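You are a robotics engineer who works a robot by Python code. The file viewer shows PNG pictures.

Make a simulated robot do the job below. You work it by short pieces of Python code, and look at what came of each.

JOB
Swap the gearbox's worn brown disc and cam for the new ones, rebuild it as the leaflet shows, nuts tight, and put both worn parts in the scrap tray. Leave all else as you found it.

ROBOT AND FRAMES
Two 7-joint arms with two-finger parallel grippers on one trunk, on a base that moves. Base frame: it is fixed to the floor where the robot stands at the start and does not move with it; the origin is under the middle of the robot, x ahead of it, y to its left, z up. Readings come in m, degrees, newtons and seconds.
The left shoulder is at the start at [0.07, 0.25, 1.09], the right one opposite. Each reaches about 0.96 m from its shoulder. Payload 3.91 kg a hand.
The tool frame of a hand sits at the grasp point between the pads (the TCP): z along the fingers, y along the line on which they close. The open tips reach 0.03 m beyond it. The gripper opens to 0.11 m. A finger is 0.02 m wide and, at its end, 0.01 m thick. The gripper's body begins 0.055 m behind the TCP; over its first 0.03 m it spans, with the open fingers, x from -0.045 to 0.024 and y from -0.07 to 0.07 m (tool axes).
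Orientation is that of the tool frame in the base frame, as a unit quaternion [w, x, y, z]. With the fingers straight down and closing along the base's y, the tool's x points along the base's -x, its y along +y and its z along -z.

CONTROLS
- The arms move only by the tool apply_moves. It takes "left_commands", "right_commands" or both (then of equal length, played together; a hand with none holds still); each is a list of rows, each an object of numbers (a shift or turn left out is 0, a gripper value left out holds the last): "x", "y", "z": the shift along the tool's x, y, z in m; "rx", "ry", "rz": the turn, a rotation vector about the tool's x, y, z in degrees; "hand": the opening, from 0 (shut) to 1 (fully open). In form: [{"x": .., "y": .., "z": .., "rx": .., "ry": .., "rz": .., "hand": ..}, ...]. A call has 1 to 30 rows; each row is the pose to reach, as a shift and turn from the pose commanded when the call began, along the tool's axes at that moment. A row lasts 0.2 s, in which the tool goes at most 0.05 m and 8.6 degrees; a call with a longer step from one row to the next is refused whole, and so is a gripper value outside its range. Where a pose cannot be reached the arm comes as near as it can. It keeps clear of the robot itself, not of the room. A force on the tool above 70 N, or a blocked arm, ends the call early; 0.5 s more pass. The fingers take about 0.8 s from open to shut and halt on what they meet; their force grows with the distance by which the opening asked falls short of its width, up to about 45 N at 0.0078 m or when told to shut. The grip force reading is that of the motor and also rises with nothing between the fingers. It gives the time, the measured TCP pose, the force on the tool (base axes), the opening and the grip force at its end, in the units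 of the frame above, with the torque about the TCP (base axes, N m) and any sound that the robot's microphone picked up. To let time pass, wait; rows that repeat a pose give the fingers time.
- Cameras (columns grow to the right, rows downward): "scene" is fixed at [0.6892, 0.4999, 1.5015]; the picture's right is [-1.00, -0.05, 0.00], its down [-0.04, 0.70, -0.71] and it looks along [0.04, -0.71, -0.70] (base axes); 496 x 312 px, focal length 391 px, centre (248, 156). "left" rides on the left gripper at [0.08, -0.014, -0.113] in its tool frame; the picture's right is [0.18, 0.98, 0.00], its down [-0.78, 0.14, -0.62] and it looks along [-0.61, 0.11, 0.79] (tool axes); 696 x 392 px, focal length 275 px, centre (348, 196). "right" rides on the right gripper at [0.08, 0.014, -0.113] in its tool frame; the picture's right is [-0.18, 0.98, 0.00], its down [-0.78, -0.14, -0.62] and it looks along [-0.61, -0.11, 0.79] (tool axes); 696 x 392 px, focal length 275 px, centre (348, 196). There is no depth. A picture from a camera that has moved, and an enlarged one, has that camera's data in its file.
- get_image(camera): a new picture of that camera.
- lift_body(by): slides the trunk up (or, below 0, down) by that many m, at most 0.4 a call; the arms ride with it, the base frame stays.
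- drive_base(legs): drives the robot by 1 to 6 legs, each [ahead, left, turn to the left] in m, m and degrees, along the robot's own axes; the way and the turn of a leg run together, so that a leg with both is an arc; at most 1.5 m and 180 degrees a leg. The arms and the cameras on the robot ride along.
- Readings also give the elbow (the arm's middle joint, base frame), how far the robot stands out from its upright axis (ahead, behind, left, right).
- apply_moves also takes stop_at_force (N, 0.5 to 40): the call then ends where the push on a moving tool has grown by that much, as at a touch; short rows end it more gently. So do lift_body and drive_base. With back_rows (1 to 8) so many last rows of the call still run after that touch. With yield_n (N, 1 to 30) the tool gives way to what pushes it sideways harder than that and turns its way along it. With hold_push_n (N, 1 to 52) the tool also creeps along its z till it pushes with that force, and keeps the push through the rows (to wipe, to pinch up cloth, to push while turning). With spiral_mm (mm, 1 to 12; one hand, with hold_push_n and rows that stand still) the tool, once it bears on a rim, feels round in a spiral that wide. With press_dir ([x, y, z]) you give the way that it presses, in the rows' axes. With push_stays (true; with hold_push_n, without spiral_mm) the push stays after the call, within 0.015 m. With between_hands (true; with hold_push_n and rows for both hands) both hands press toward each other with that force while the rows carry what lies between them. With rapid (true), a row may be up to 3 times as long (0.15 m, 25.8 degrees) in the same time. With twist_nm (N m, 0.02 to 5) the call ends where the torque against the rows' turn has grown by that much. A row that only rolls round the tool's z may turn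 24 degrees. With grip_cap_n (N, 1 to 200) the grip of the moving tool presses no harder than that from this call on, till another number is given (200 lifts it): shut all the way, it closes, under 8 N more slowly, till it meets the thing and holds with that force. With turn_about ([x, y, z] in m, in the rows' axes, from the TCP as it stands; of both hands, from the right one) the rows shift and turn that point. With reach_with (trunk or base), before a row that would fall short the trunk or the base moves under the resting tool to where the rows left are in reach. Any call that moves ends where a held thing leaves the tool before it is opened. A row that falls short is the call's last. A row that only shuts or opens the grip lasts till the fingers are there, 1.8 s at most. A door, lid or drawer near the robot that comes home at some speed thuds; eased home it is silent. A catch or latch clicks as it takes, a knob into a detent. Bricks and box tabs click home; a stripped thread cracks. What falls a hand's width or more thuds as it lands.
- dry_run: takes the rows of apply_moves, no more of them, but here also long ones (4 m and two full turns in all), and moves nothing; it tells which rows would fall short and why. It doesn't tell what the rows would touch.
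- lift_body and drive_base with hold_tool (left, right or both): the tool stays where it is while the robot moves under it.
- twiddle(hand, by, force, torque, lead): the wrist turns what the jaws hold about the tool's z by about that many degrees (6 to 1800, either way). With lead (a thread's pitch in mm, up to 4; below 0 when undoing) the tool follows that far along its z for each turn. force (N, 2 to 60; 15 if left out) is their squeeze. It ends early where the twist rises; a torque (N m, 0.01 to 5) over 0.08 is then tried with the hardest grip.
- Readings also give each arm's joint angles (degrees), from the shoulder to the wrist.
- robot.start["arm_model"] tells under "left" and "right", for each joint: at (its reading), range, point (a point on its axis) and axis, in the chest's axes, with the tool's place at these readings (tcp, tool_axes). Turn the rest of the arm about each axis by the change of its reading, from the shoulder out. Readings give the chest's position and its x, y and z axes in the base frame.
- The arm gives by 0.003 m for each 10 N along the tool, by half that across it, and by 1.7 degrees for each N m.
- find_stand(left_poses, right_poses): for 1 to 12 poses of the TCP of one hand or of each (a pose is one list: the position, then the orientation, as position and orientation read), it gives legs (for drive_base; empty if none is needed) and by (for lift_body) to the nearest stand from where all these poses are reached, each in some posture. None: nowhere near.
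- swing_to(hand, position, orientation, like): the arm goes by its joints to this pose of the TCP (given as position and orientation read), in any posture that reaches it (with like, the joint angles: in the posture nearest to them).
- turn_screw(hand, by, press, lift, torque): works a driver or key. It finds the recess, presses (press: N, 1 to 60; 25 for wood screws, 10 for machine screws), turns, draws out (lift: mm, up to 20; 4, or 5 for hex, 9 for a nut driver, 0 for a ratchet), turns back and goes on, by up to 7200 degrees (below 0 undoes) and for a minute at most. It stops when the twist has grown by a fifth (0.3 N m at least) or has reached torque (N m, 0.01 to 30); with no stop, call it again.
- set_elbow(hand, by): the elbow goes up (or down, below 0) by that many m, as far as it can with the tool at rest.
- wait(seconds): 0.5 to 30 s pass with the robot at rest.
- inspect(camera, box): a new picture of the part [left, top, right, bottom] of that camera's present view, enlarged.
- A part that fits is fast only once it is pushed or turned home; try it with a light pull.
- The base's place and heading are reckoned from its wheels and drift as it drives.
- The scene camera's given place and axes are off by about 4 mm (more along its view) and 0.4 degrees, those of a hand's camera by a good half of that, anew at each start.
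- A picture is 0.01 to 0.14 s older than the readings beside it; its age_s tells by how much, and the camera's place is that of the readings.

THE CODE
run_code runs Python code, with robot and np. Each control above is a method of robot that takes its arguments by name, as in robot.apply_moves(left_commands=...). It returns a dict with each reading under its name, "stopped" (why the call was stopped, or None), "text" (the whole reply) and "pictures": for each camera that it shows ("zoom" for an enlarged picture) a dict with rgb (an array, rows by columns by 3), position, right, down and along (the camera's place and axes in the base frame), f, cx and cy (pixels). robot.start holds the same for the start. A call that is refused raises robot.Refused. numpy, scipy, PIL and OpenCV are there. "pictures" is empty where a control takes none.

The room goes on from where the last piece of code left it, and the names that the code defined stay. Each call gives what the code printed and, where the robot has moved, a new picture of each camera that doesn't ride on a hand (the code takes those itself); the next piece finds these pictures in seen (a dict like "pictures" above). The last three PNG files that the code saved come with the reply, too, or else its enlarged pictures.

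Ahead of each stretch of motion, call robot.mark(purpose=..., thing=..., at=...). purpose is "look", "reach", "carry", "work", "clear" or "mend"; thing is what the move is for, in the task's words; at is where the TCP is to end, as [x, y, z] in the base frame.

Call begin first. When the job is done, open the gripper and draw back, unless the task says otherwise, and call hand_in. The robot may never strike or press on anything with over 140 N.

Request:
begin()

```text
The code runs in /workdir/runs/start0.
t: 0.0
left_position: [0.4975, -0.0557, 1.0102]
left_orientation: [-0.001, 0.0, 1.0, 0.001]
left_force: [1.1, 0.4, -0.1]
left_ft_torque: [0.06, -0.04, -0.06]
left_opening: 0.1101
left_grip_force: 0.1
left_joint angles: [82.4, 6.9, -64.5, 98.4, 85.4, -115.3, 88.7]
left_elbow: [0.4683, 0.2789, 1.0463]
right_position: [0.45, -0.5576, 0.9777]
right_orientation: [-0.001, 0.0, 1.0, 0.0]
right_force: [0.5, -0.2, 0.3]
right_ft_torque: [0.02, 0.0, 0.06]
right_opening: 0.1099
right_grip_force: 0.1
right_joint angles: [24.8, 85.1, -8.8, 106.9, 90.2, -106.6, 18.3]
right_elbow: [0.1028, -0.6447, 1.0638]
trunk travel left (down, up): [-0.525, 0.415]
robot x, y, heading: [0.0009, -0.001, -0.3]
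stands out: [0.546, 0.29, 0.346, 0.72]
chest position: [0.0038, -0.0018, 1.0897]
chest axes: [[1.0, 0.0, -0.0033], [0.0, 1.0, 0.0021], [0.0033, -0.0021, 1.0]]
at 0 s; pictures: scene
```

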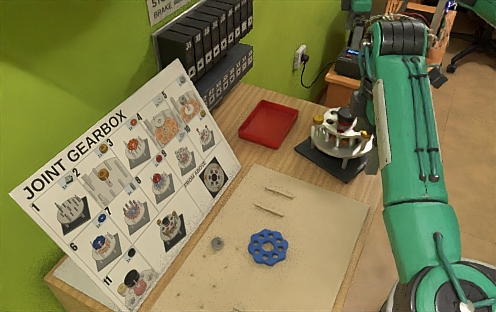

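```python
from PIL import Image
import cv2, os
def save(p, name):
    Image.fromarray(np.asarray(p['rgb']).astype(np.uint8)).save(name)
r=robot.inspect(camera='scene', box=[0,50,250,312])
print(r['text'])
z=r['pictures']['zoom']; print(z['rgb'].shape); save(z,'leaf.png')
l=robot.get_image(camera='left'); save(l['pictures']['left'],'l.png')
l=robot.get_image(camera='right'); save(l['pictures']['right'],'r.png')
print(robot.start['arm_model'])
print(os.getcwd())
```

```text
1.19 times; it has an f, cx and cy of its own
(312, 496, 3)
{'left': {'at': [82.39, 6.93, -64.46, 98.41, 85.44, -115.26, 88.73], 'range': [[-66.0, 170.0], [-23.0, 147.0], [-147.0, 147.0], [2.0, 144.0], [-164.0, 164.0], [-115.0, 115.0], [-172.0, 172.0]], 'point': [[0.0664, 0.1767, 0.0002], [0.0664, 0.2523, 0.0], [0.1845, 0.2667, -0.0154], [0.4634, 0.2825, -0.043], [0.4855, 0.1754, 0.0065], [0.4899, -0.0517, 0.1146], [0.4903, -0.0519, 0.0596]], 'axis': [[0.0, -1.0, 0.0021], [0.1291, 0.0021, 0.9916], [-0.9844, -0.1204, 0.1284], [-0.0649, -0.4299, -0.9005], [-0.0178, 0.9028, -0.4297], [-0.9997, -0.0224, -0.0056], [-0.0057, 0.0031, 1.0]], 'slides': [False, False, False, False, False, False, False], 'tcp': [0.491, -0.0523, -0.0753], 'tool_axes': [[-1.0, -0.0002, -0.0057], [-0.0001, 1.0, -0.0031], [0.0057, -0.0031, -1.0]]}, 'right': {'at': [24.84, 85.07, -8.8, 106.93, 90.22, -106.64, 18.33], 'range': [[-66.0, 170.0], [-23.0, 147.0], [-147.0, 147.0], [2.0, 144.0], [-164.0, 164.0], [-115.0, 115.0], [-172.0, 172.0]], 'point': [[0.0664, -0.1721, 0.0009], [0.0664, -0.2477, 0.0011], [0.0707, -0.3673, -0.008], [0.1001, -0.646, -0.0236], [0.2139, -0.6291, 0.0109], [0.4423, -0.5528, 0.0838], [0.4425, -0.553, 0.0288]], 'axis': [[0.0, -1.0, 0.0021], [-0.9061, -0.0009, -0.4231], [0.0364, -0.9965, -0.0758], [-0.278, -0.0829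, 0.957], [0.9077, 0.3032, 0.29], [0.3153, -0.949, 0.0053], [0.0052, -0.0038, -1.0]], 'slides': [False, False, False, False, False, False, False], 'tcp': [0.4433, -0.5535, -0.1062], 'tool_axes': [[-1.0, -0.0009, -0.0052], [-0.0009, 1.0, -0.0038], [0.0052, -0.0038, -1.0]]}}
/workdir/runs/start0
at 0 s; pictures: leaf.png, l.png, r.png
```

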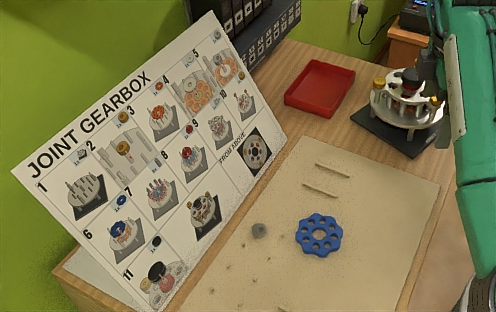

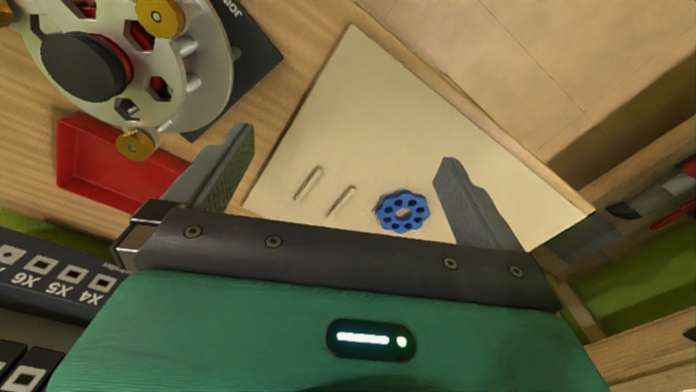

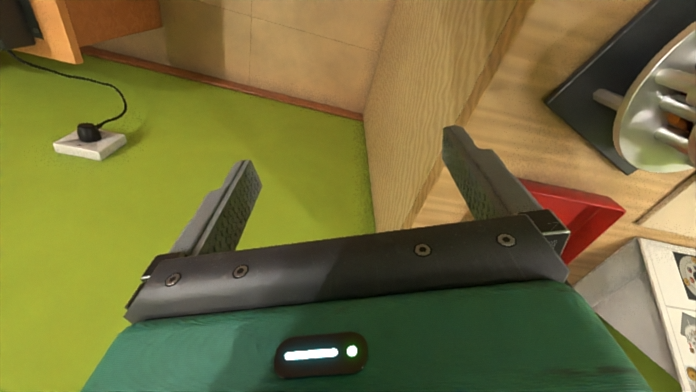

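```python
def zoom(cam, box, name=None, scale=2):
    r=robot.inspect(camera=cam, box=list(box))
    z=r['pictures']['zoom']
    if name:
        im=Image.fromarray(np.asarray(z['rgb']).astype(np.uint8))
        if scale!=1: im=im.resize((int(im.width*scale),int(im.height*scale)),Image.LANCZOS)
        im.save(name)
    return z
z=zoom('scene',[20,150,140,240],'a.png')
z=zoom('scene',[95,80,225,180],'b.png')
z=zoom('scene',[60,190,200,312],'c.png')
print({k:v for k,v in z.items() if k!='rgb'})
```

```text
{'position': array([0.6892, 0.4999, 1.5015]), 'right': array([-0.9985, -0.0549,  0.    ]), 'down': array([-0.0384,  0.6982, -0.7149]), 'along': array([ 0.0392, -0.7138, -0.6992]), 'f': 1000.8, 'cx': 549.8, 'cy': -87.0, 'age_s': 0.132}
at 0 s; pictures: a.png, b.png, c.png
```

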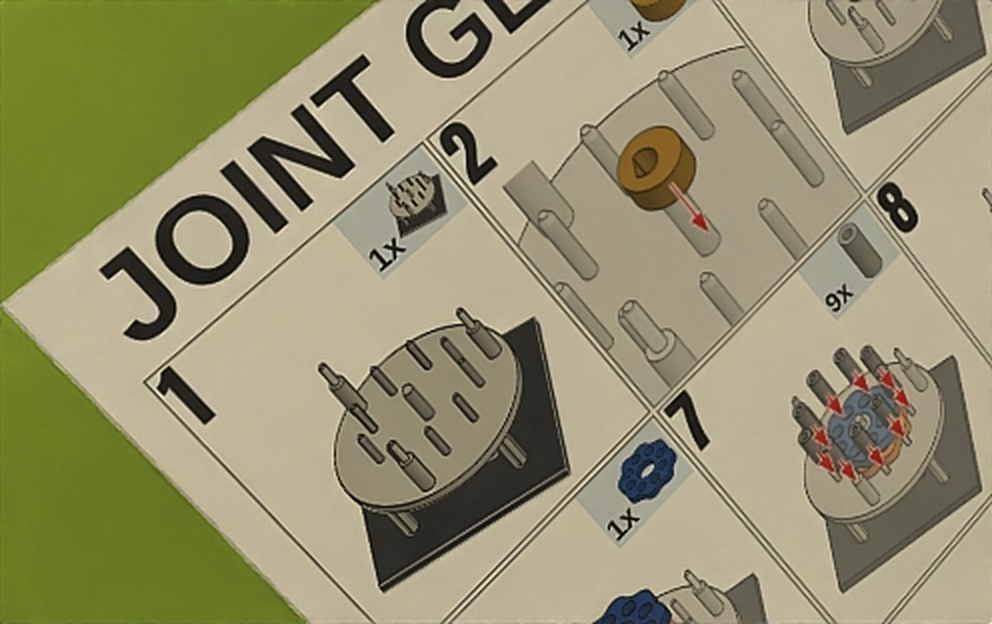

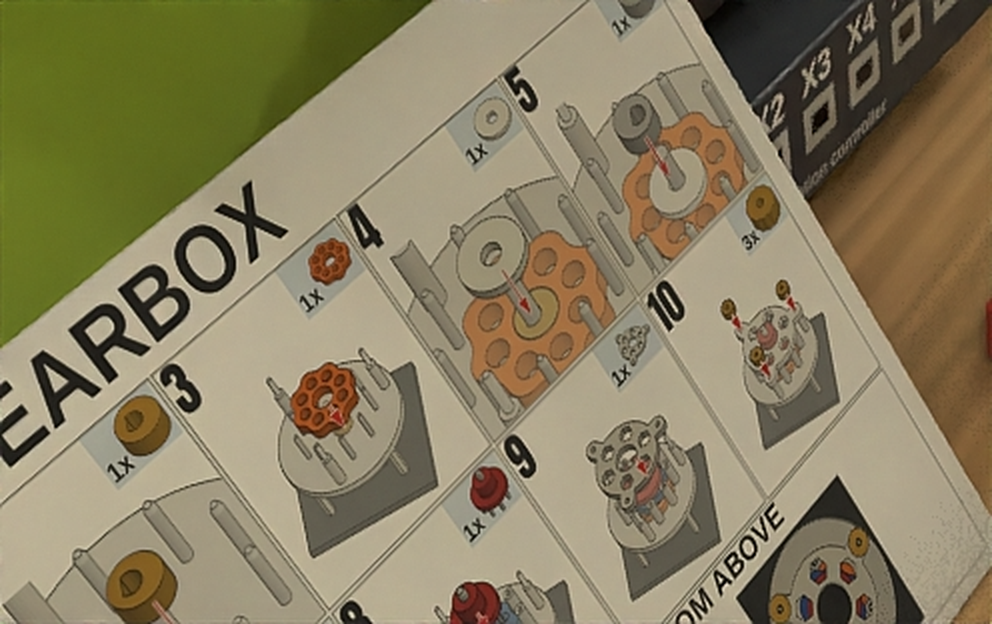

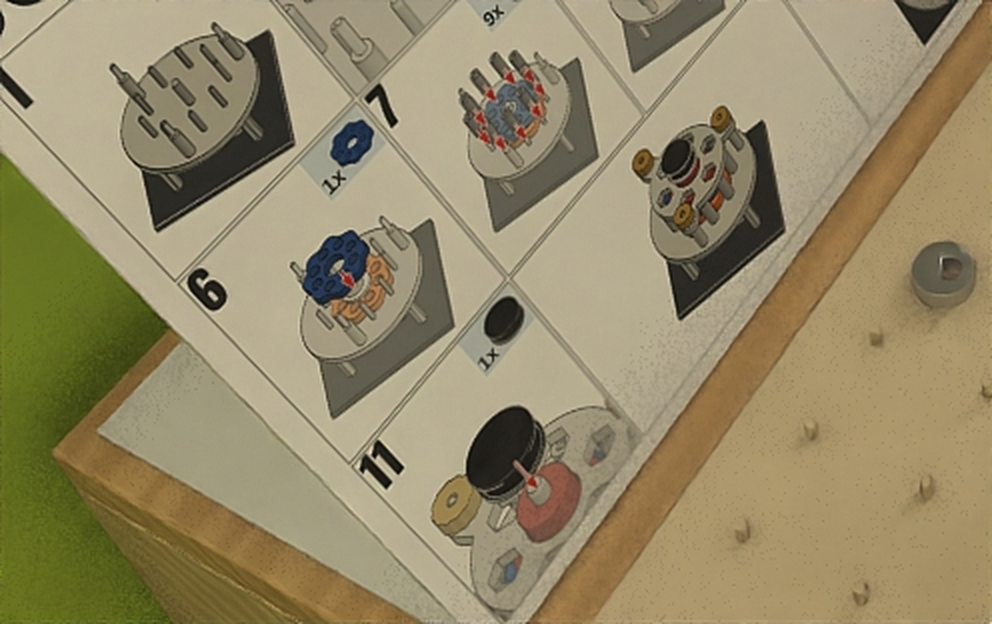

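```python
def mosaic(cam, box, S=6, W=496,H=312):
    # tiles of 6x enlargements put in one image
    x0,y0,x1,y1=box
    base=robot.get_image(camera=cam)['pictures'][cam]
    H,W=base['rgb'].shape[:2]
    out=np.zeros((int((y1-y0)*S),int((x1-x0)*S),3),np.float32); wt=np.zeros(out.shape[:2],np.float32)
    tw,th=W/S,H/S
    nx=max(1,int(np.ceil((x1-x0-tw)/(tw*0.9)))+1); ny=max(1,int(np.ceil((y1-y0-th)/(th*0.9)))+1)
    for yy in np.linspace(y0,max(y0,y1-th),ny):
        for xx in np.linspace(x0,max(x0,x1-tw),nx):
            z=robot.inspect(camera=cam,box=[float(xx),float(yy),float(xx+tw),float(yy+th)])['pictures']['zoom']
            s=z['f']/base['f']
            # out pixel u -> base pixel x0+u/S -> zoom pixel
            M=np.array([[s/S,0,(x0-base['cx'])*s+z['cx']],[0,s/S,(y0-base['cy'])*s+z['cy']]])
            a=cv2.warpAffine(z['rgb'].astype(np.float32),M,(out.shape[1],out.shape[0]),flags=cv2.INTER_LINEAR|cv2.WARP_INVERSE_MAP)
            m=cv2.warpAffine(np.ones(z['rgb'].shape[:2],np.float32),M,(out.shape[1],out.shape[0]),flags=cv2.INTER_LINEAR|cv2.WARP_INVERSE_MAP)
            out+=a; wt+=m
    out/=np.maximum(wt,1e-6)[...,None]
    d=dict(base); d['rgb']=out.clip(0,255).astype(np.uint8); d['f']=base['f']*S; d['cx']=(base['cx']-x0)*S; d['cy']=(base['cy']-y0)*S
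    return d
import time
t=time.time()
M0=mosaic('scene',[0,50,400,312])
print(time.time()-t, M0['rgb'].shape)
save(M0,'m0.png')
im=M0['rgb']
src=np.float32([[9,193],[178,58],[241,166],[134,313]]); src=(src-[0,50])*6
dst=np.float32([[0,0],[1800,0],[1800,1270],[0,1270]])
Hm=cv2.getPerspectiveTransform(src.astype(np.float32),dst)
rect=cv2.warpPerspective(im,Hm,(1800,1270),flags=cv2.INTER_CUBIC)
Image.fromarray(rect).save('rect.png')
```

```text
43.449541330337524 (1572, 2400, 3)
at 0 s; pictures: rect.png
```

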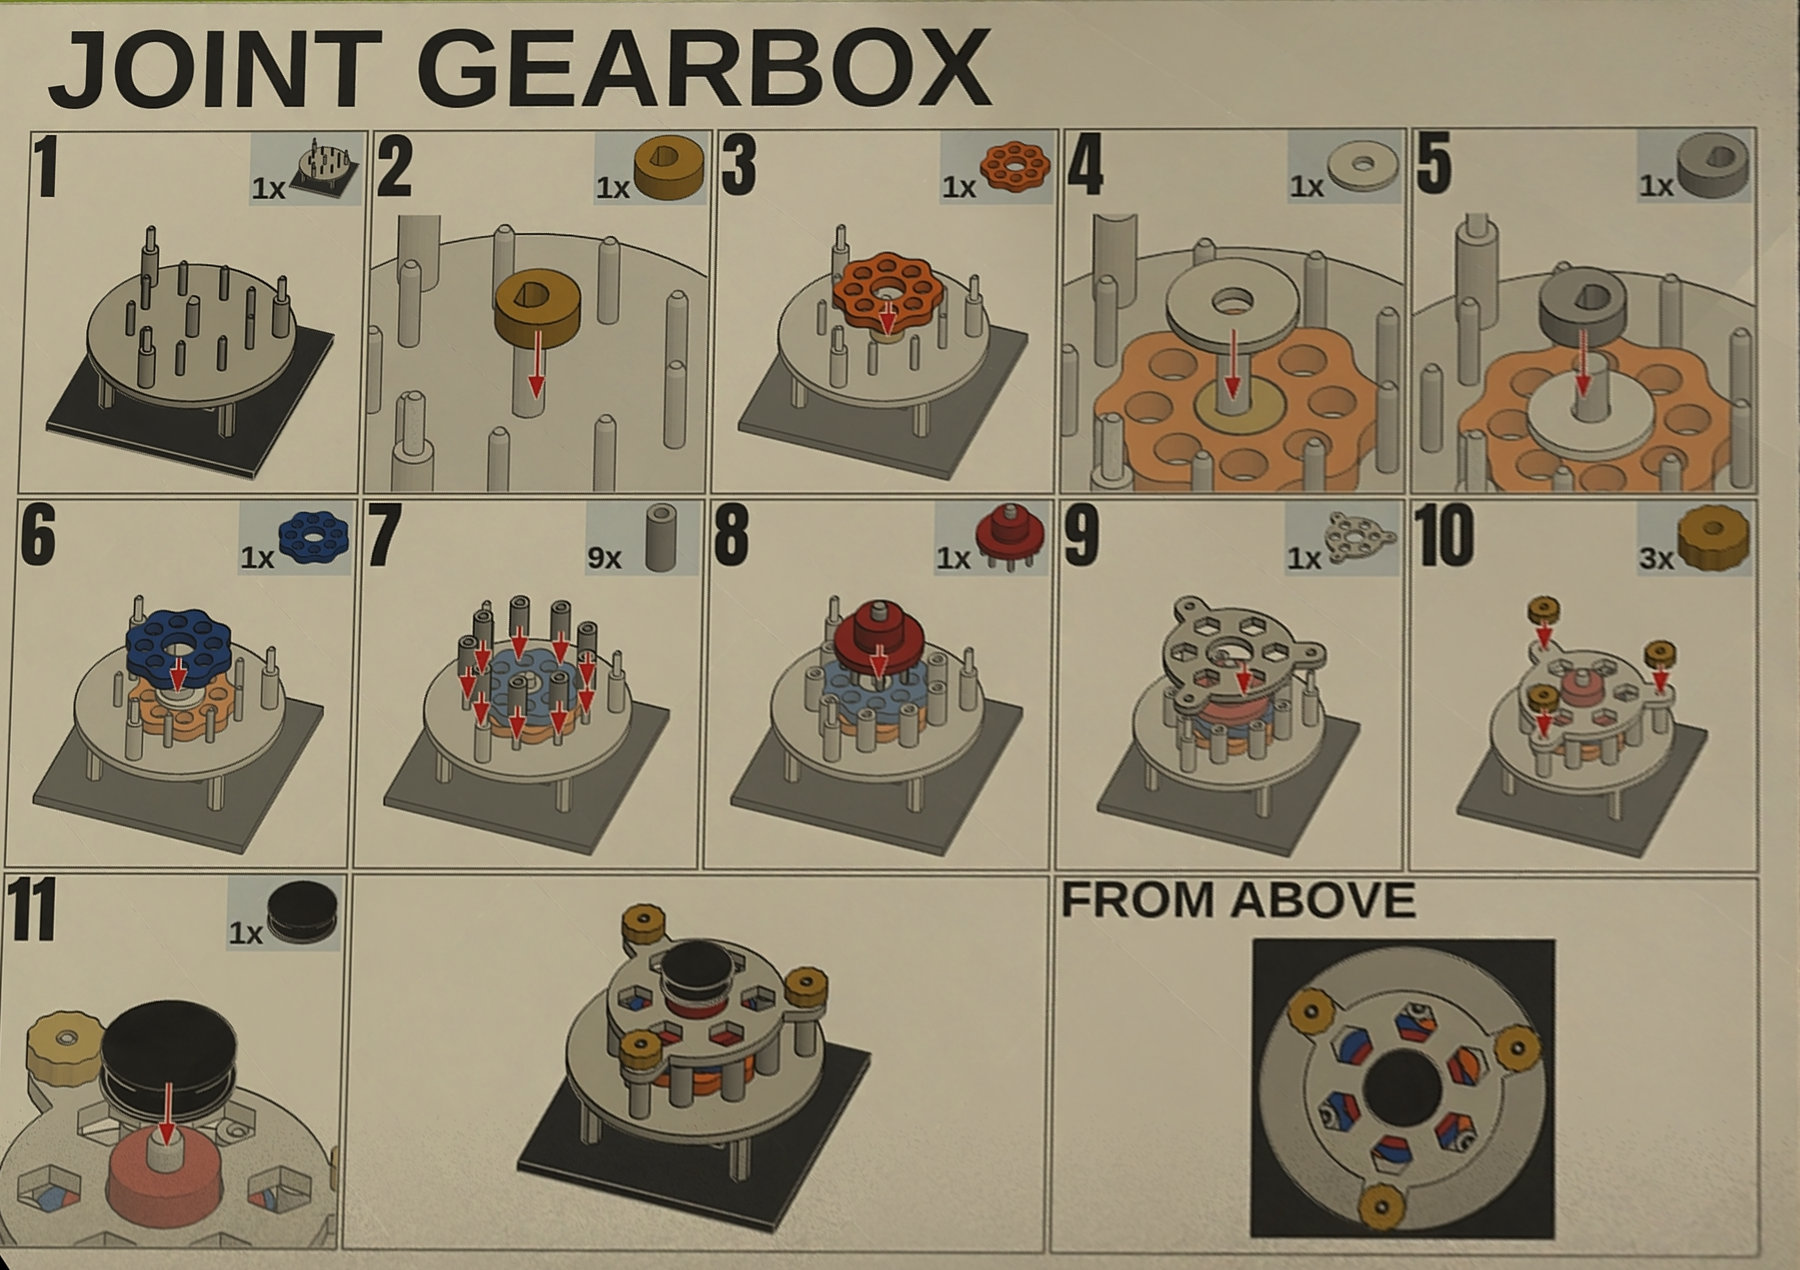

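View /workdir/runs/start0/m0.png

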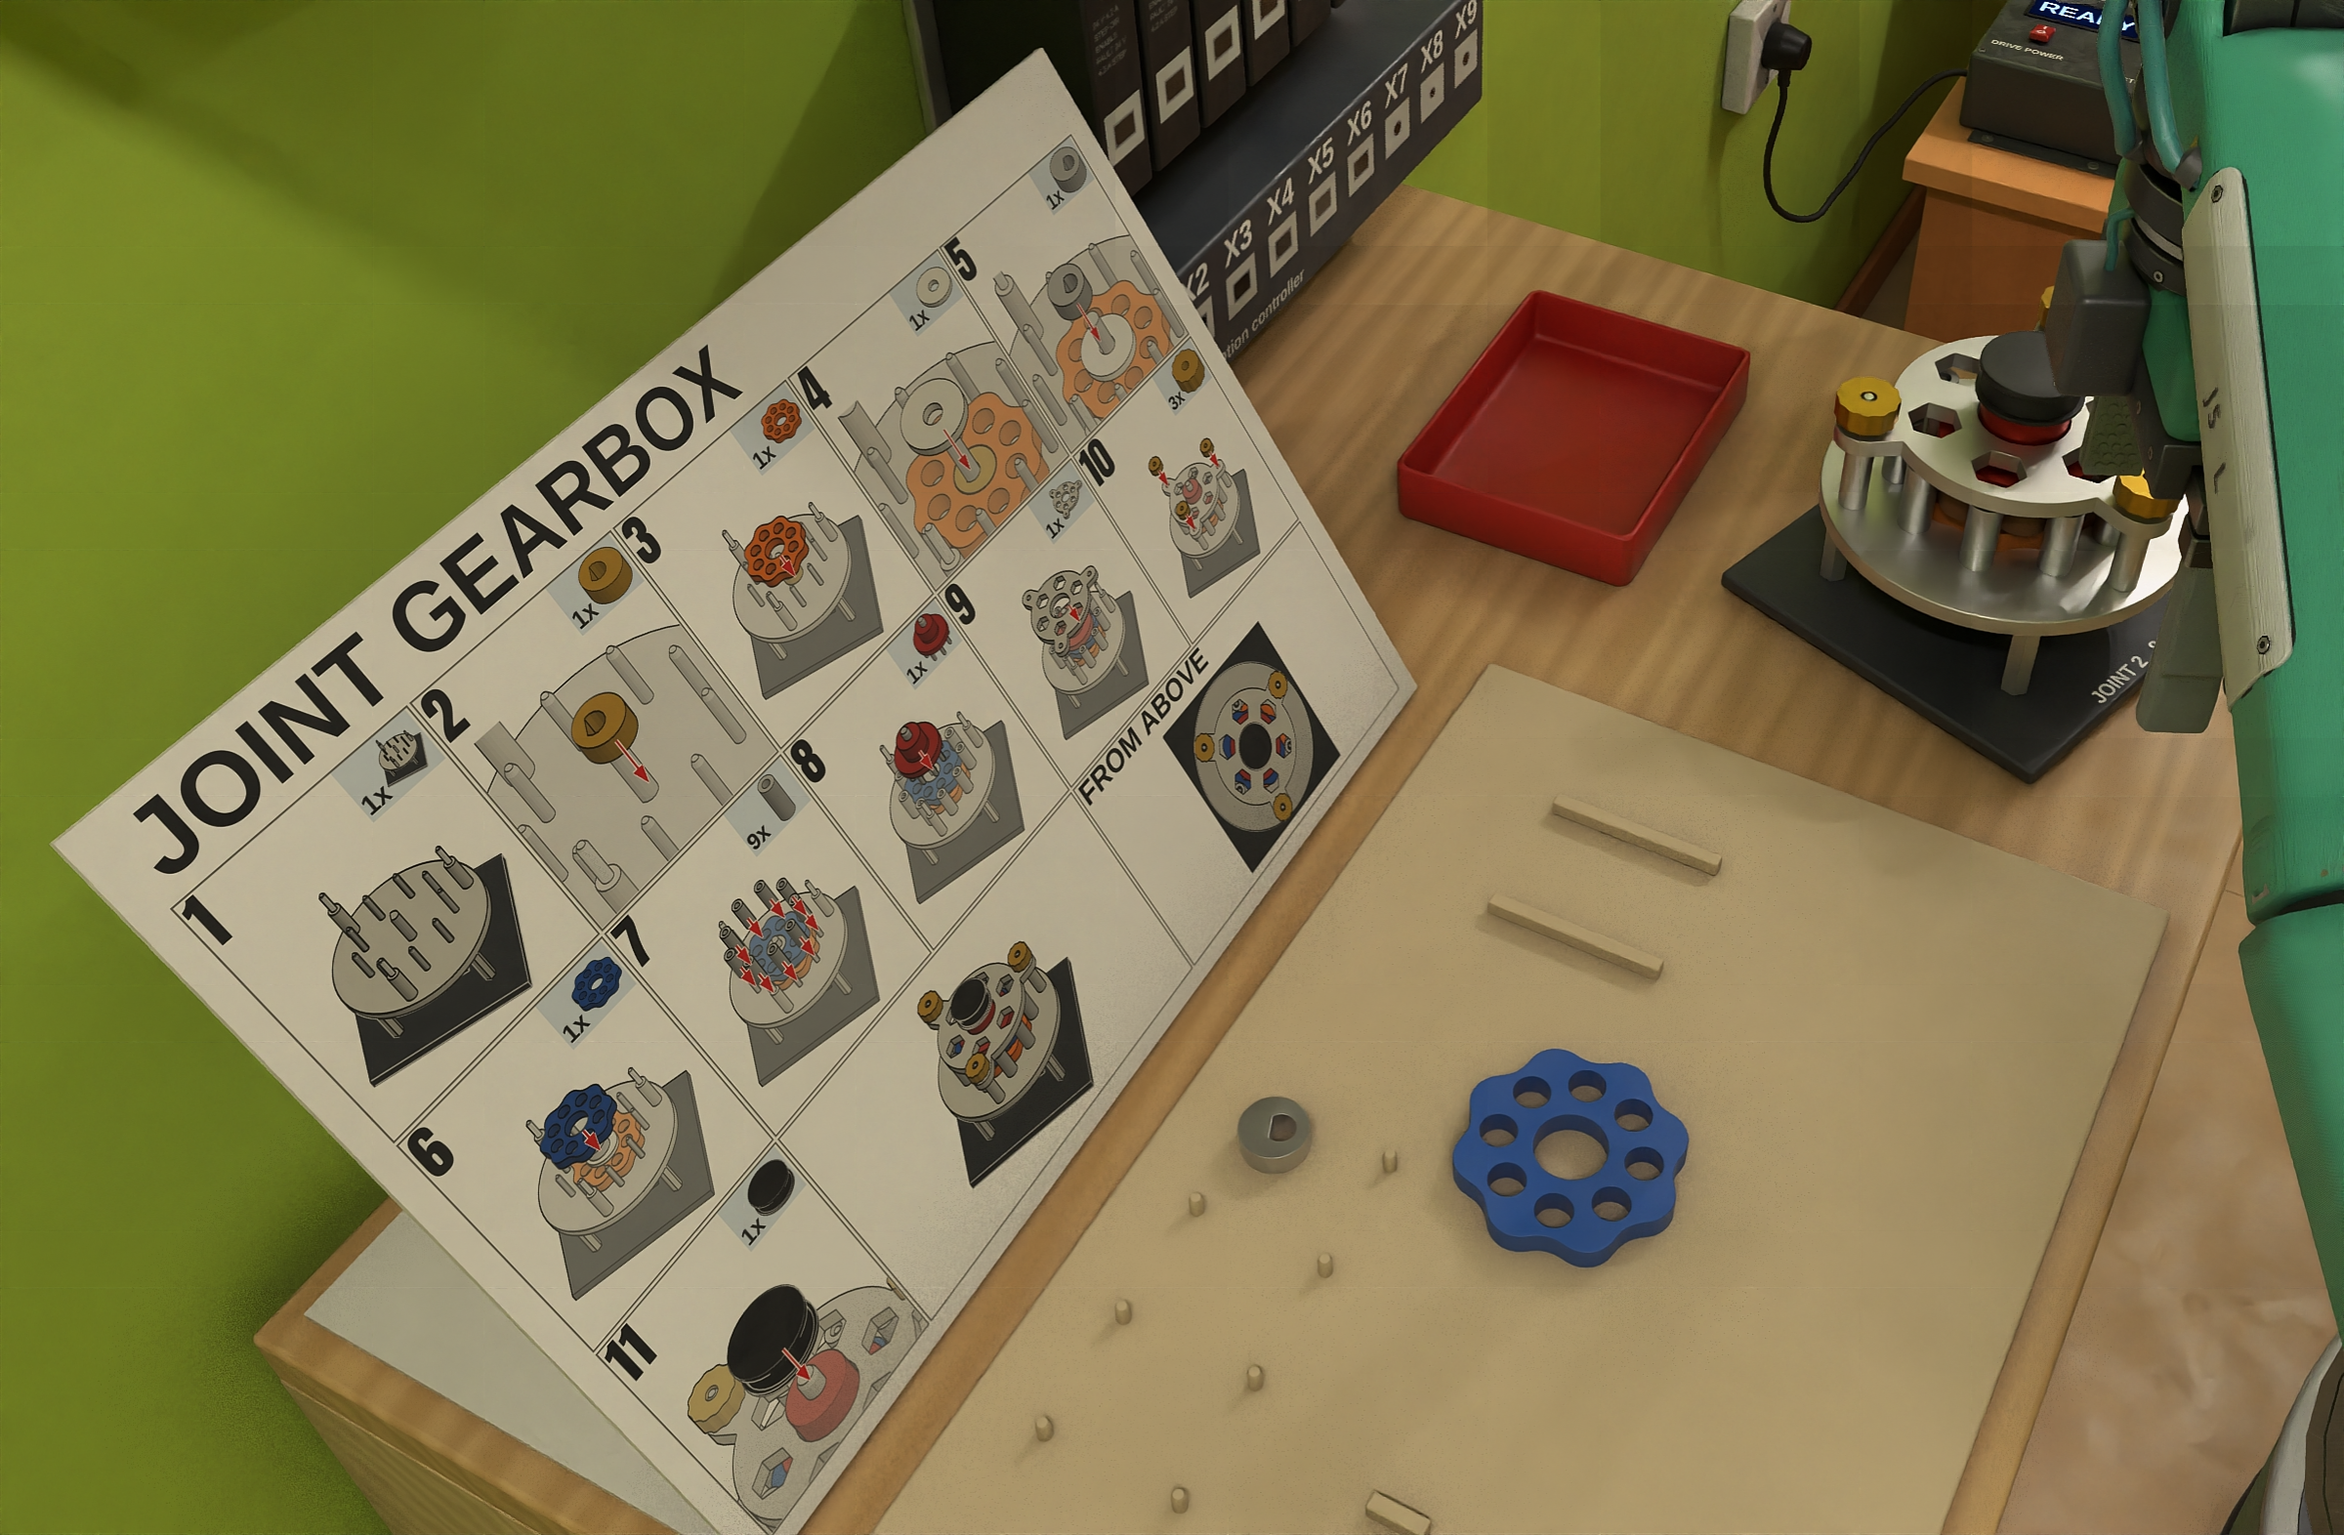

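```python
Z0=zoom('scene',[290,95,400,185],'a.png')
ZL=zoom('left',[0,0,300,200],'b.png')
ZR=zoom('right',[496,0,696,200],'c.png')
```

```text
at 0 s; pictures: a.png, b.png, c.png
```

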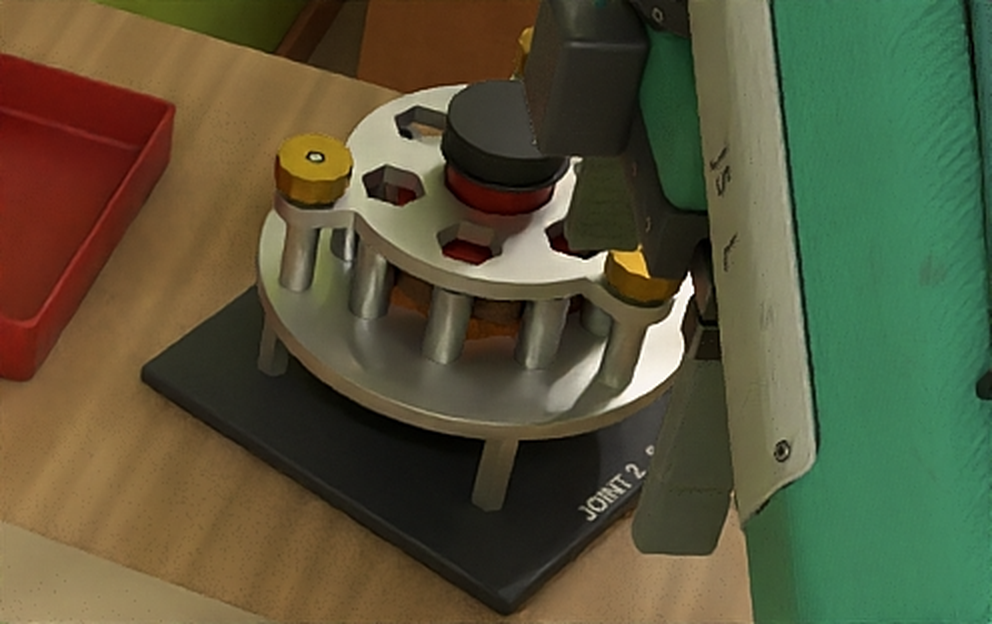

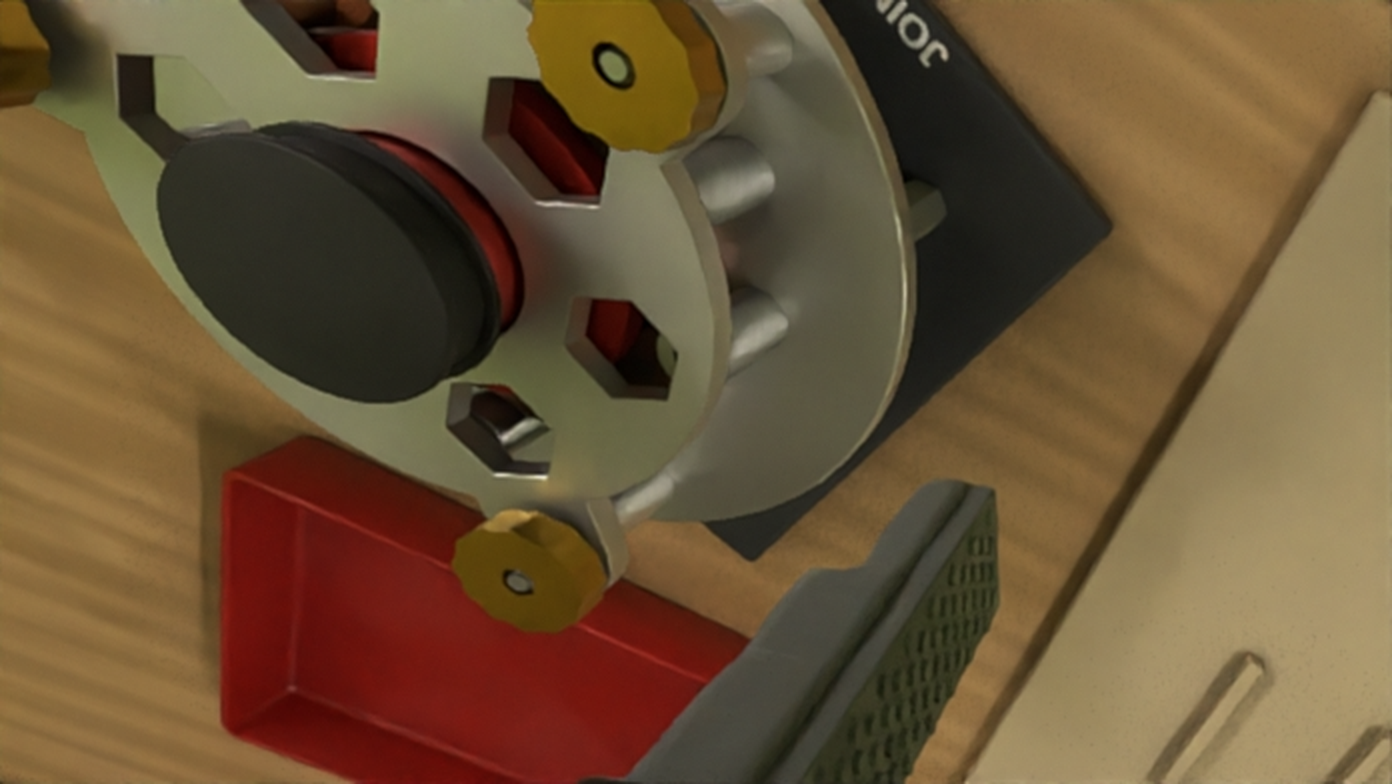

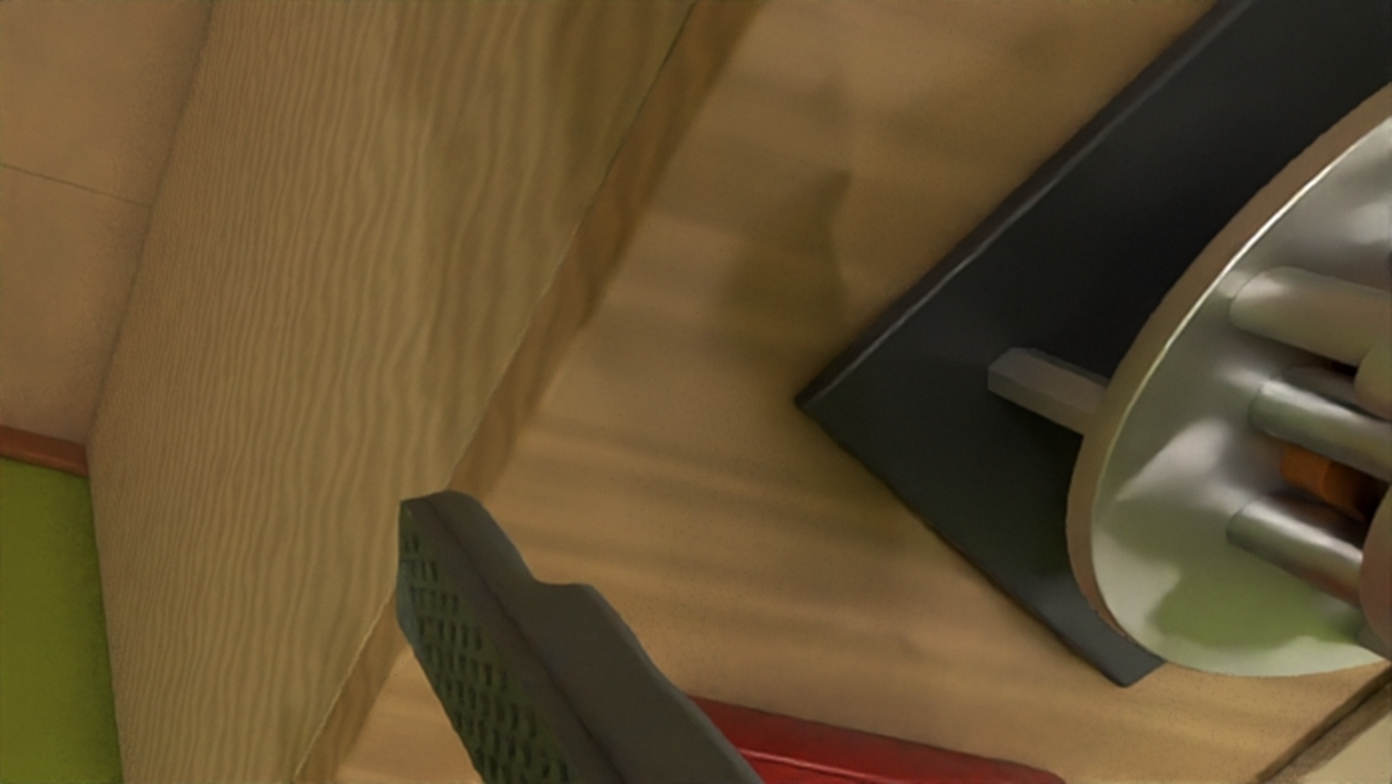

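```python
ML=mosaic('left',[0,0,696,260],S=4)
save(ML,'ml.png')
import pickle
def ray(p,u,v):
    d=np.array(p['along'])+np.array(p['right'])*(u-p['cx'])/p['f']+np.array(p['down'])*(v-p['cy'])/p['f']
    return np.array(p['position'],float), d/np.linalg.norm(d)
def onz(p,u,v,z):
    o,d=ray(p,u,v); return o+d*(z-o[2])/d[2]
def proj(p,X):
    X=np.asarray(X,float)-np.array(p['position']); w=X@np.array(p['along'])
    return np.stack([p['cx']+p['f']*(X@np.array(p['right']))/w, p['cy']+p['f']*(X@np.array(p['down']))/w],-1)
def tri(*obs):
    A=np.zeros((3,3)); b=np.zeros(3); R=[]
    for p,u,v in obs:
        o,d=ray(p,u,v); P=np.eye(3)-np.outer(d,d); A+=P; b+=P@o; R.append((o,P))
    X=np.linalg.solve(A,b)
    return X,[float(np.linalg.norm(P@(X-o))) for o,P in R]
np.set_printoptions(precision=4,suppress=True,linewidth=160)
print({k:v for k,v in ML.items() if k!='rgb'})
Image.fromarray(ML['rgb'][:, :1400]).save('a.png')
Image.fromarray(ML['rgb'][:, 900:2500]).save('b.png')
```

```text
{'position': array([ 0.4164, -0.0713,  1.1231]), 'right': array([-0.1785,  0.984 ,  0.0018]), 'down': array([0.7755, 0.1395, 0.6158]), 'along': array([ 0.6057,  0.1113, -0.788 ]), 'f': 1098.8, 'cx': 1392.0, 'cy': 784.0, 'age_s': 0.107}
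at 0 s; pictures: a.png, b.png
```

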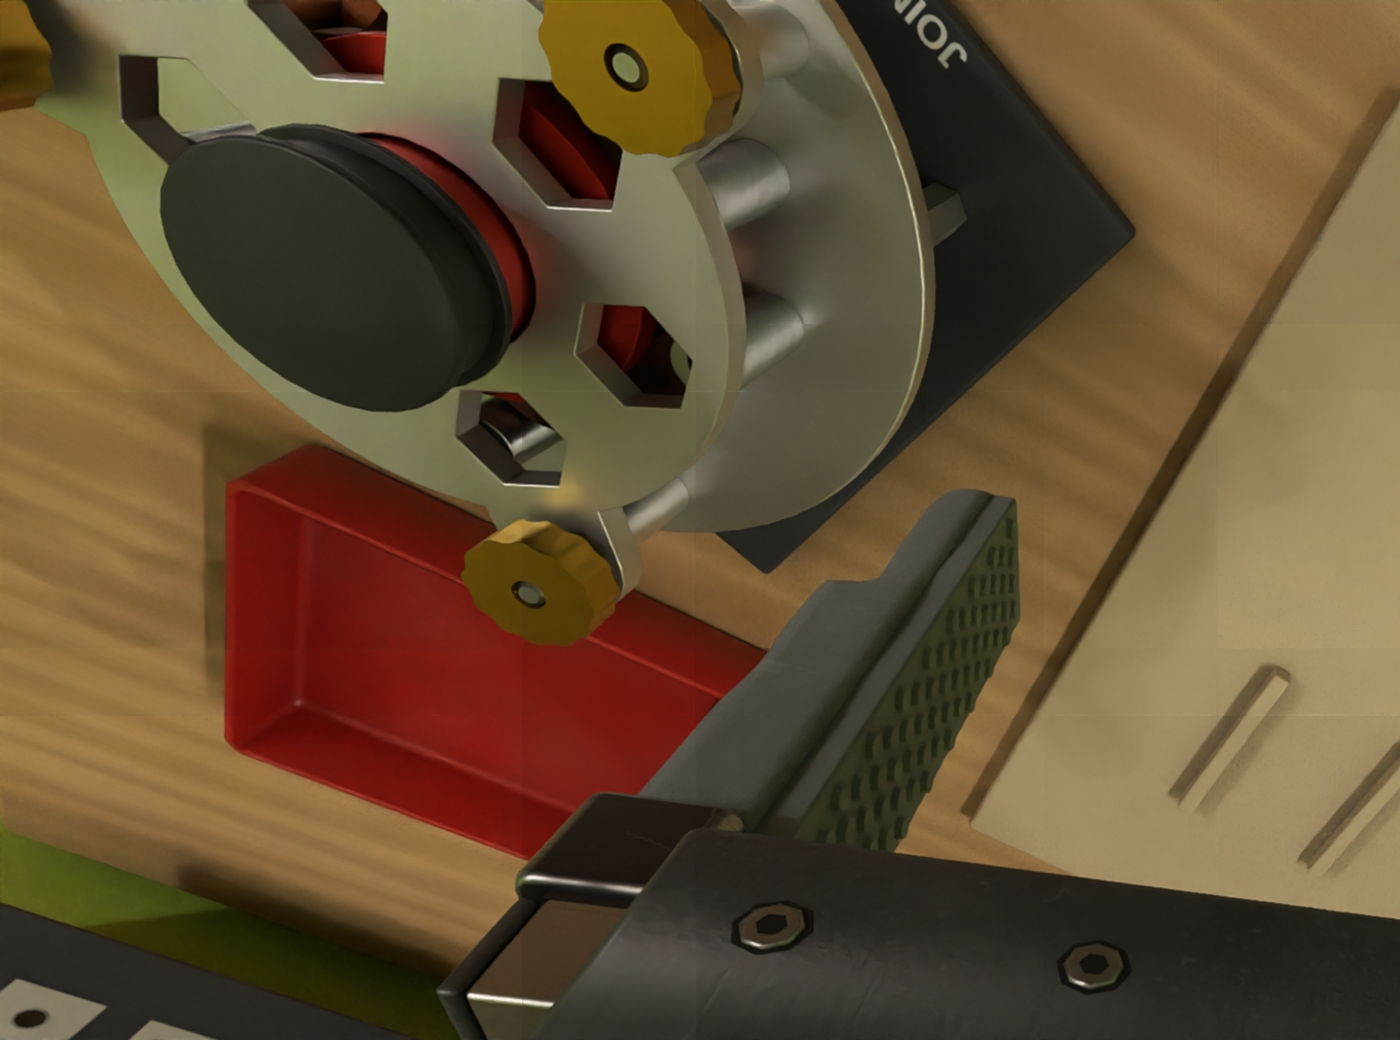

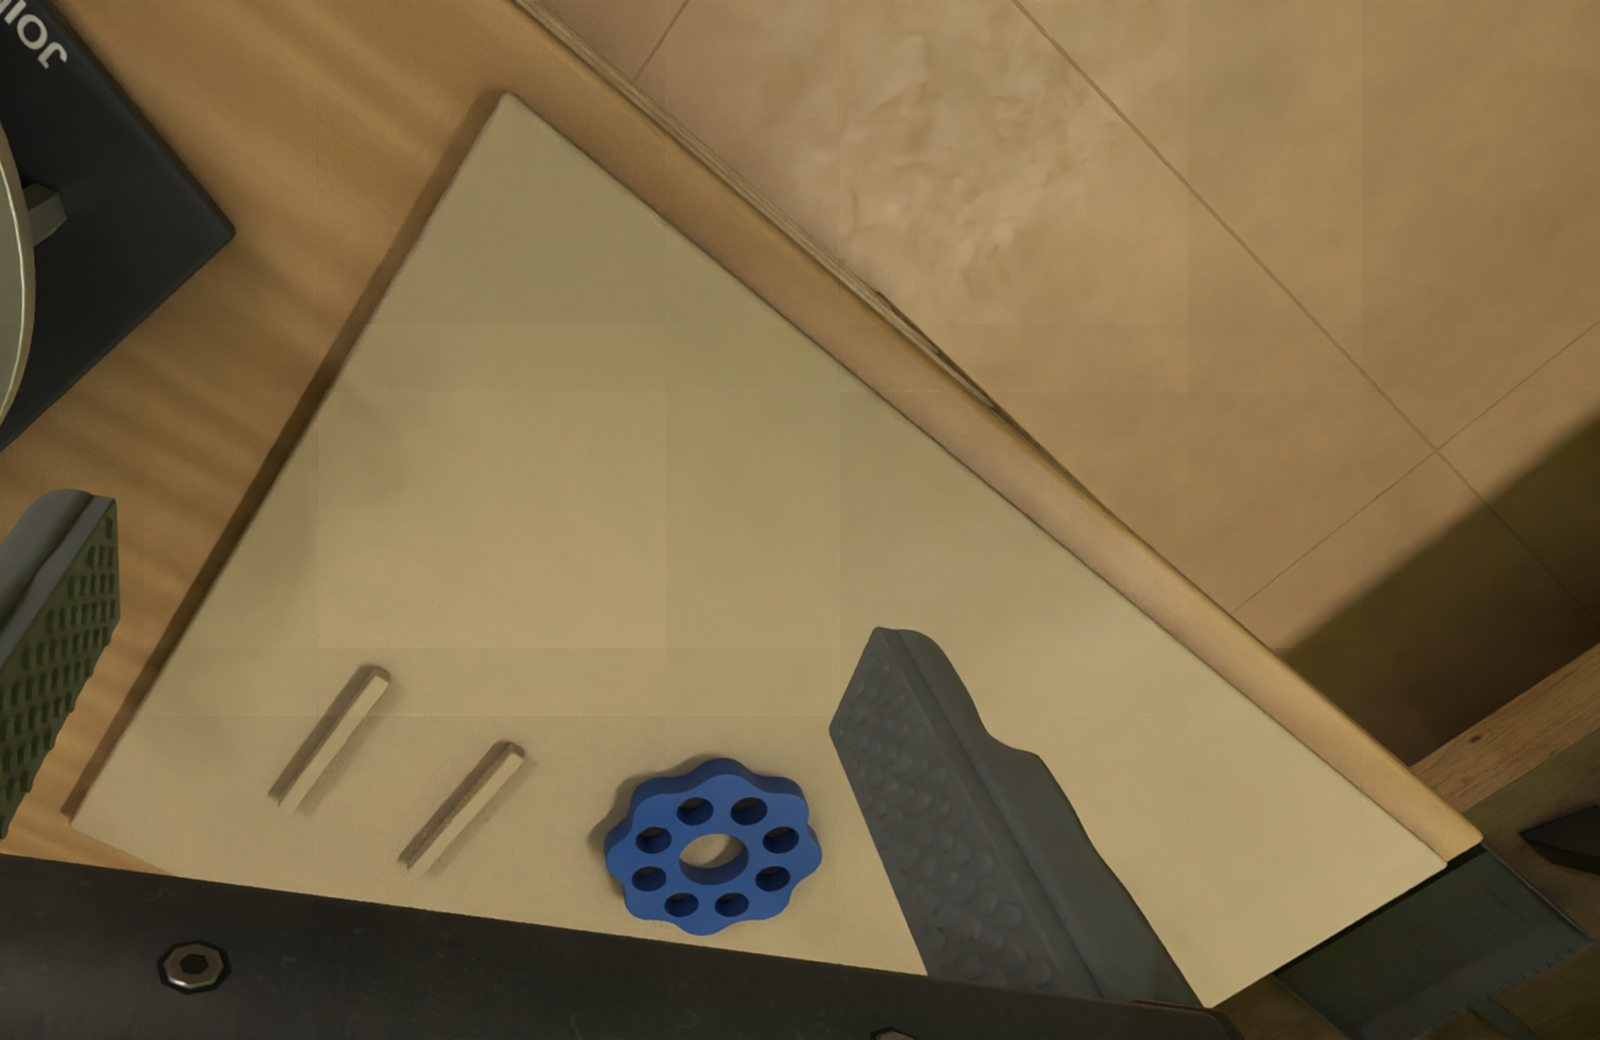

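```python
k=2400/2380
for n,a,b in [('nutA',(1898,402),(529,594)),('mat1',(2201,932),(1407,94)),('mat2',(1517,675),(972,827)),('base1',(2062,790),(1133,232)),('base2',(1750,585),(768,571)),('disc',(1595,1165),(1614,859)),('tray',(1560,297),(232,742)),('tray2',(1775,357),(232,486)),('rail1',(1745,873),(1283,678)),('rail2',(1686,978),(1417,755))]:
    print(n,tri((M0,a[0]*k,a[1]*k),(ML,*b)))
pickle.dump((M0,ML),open('m0.pkl','wb'))
Image.fromarray(M0['rgb'][1000:1400,1150:1800]).resize((1950,1200),Image.LANCZOS).save('a.png')
Image.fromarray(rect[120:500,360:1100]).resize((1850,950),Image.LANCZOS).save('b.png')
Image.fromarray(rect[120:500,1050:1790]).resize((1850,950),Image.LANCZOS).save('c.png')
```

```text
nutA (array([ 0.5601, -0.233 ,  0.9162]), [0.002908946382234847, 0.0029089463822349914])
mat1 (array([ 0.4472, -0.0611,  0.8083]), [0.000437838543142866, 0.00043783854314291873])
mat2 (array([ 0.7084, -0.1798,  0.8083]), [0.002000271954355825, 0.0020002719543559125])
base1 (array([ 0.4904, -0.126 ,  0.8119]), [0.0009816109479278557, 0.000981610947927872])
base2 (array([ 0.6099, -0.2367,  0.8109]), [0.0024628232674764666, 0.0024628232674764722])
disc (array([0.6723, 0.0595, 0.8174]), [0.000604187549570548, 0.0006041875495704719])
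tray (array([ 0.6983, -0.4167,  0.8266]), [0.0036196807888261165, 0.003619680788826041])
tray2 (array([ 0.5965, -0.3698,  0.8314]), [0.003092333866054876, 0.0030923338660551586])
rail1 (array([ 0.6169, -0.0723,  0.8159]), [0.001747484388393731, 0.0017474843883935837])
rail2 (array([ 0.64  , -0.0222,  0.8154]), [0.0012761434153215152, 0.001276143415321584])
at 0 s; pictures: a.png, b.png, c.png
```

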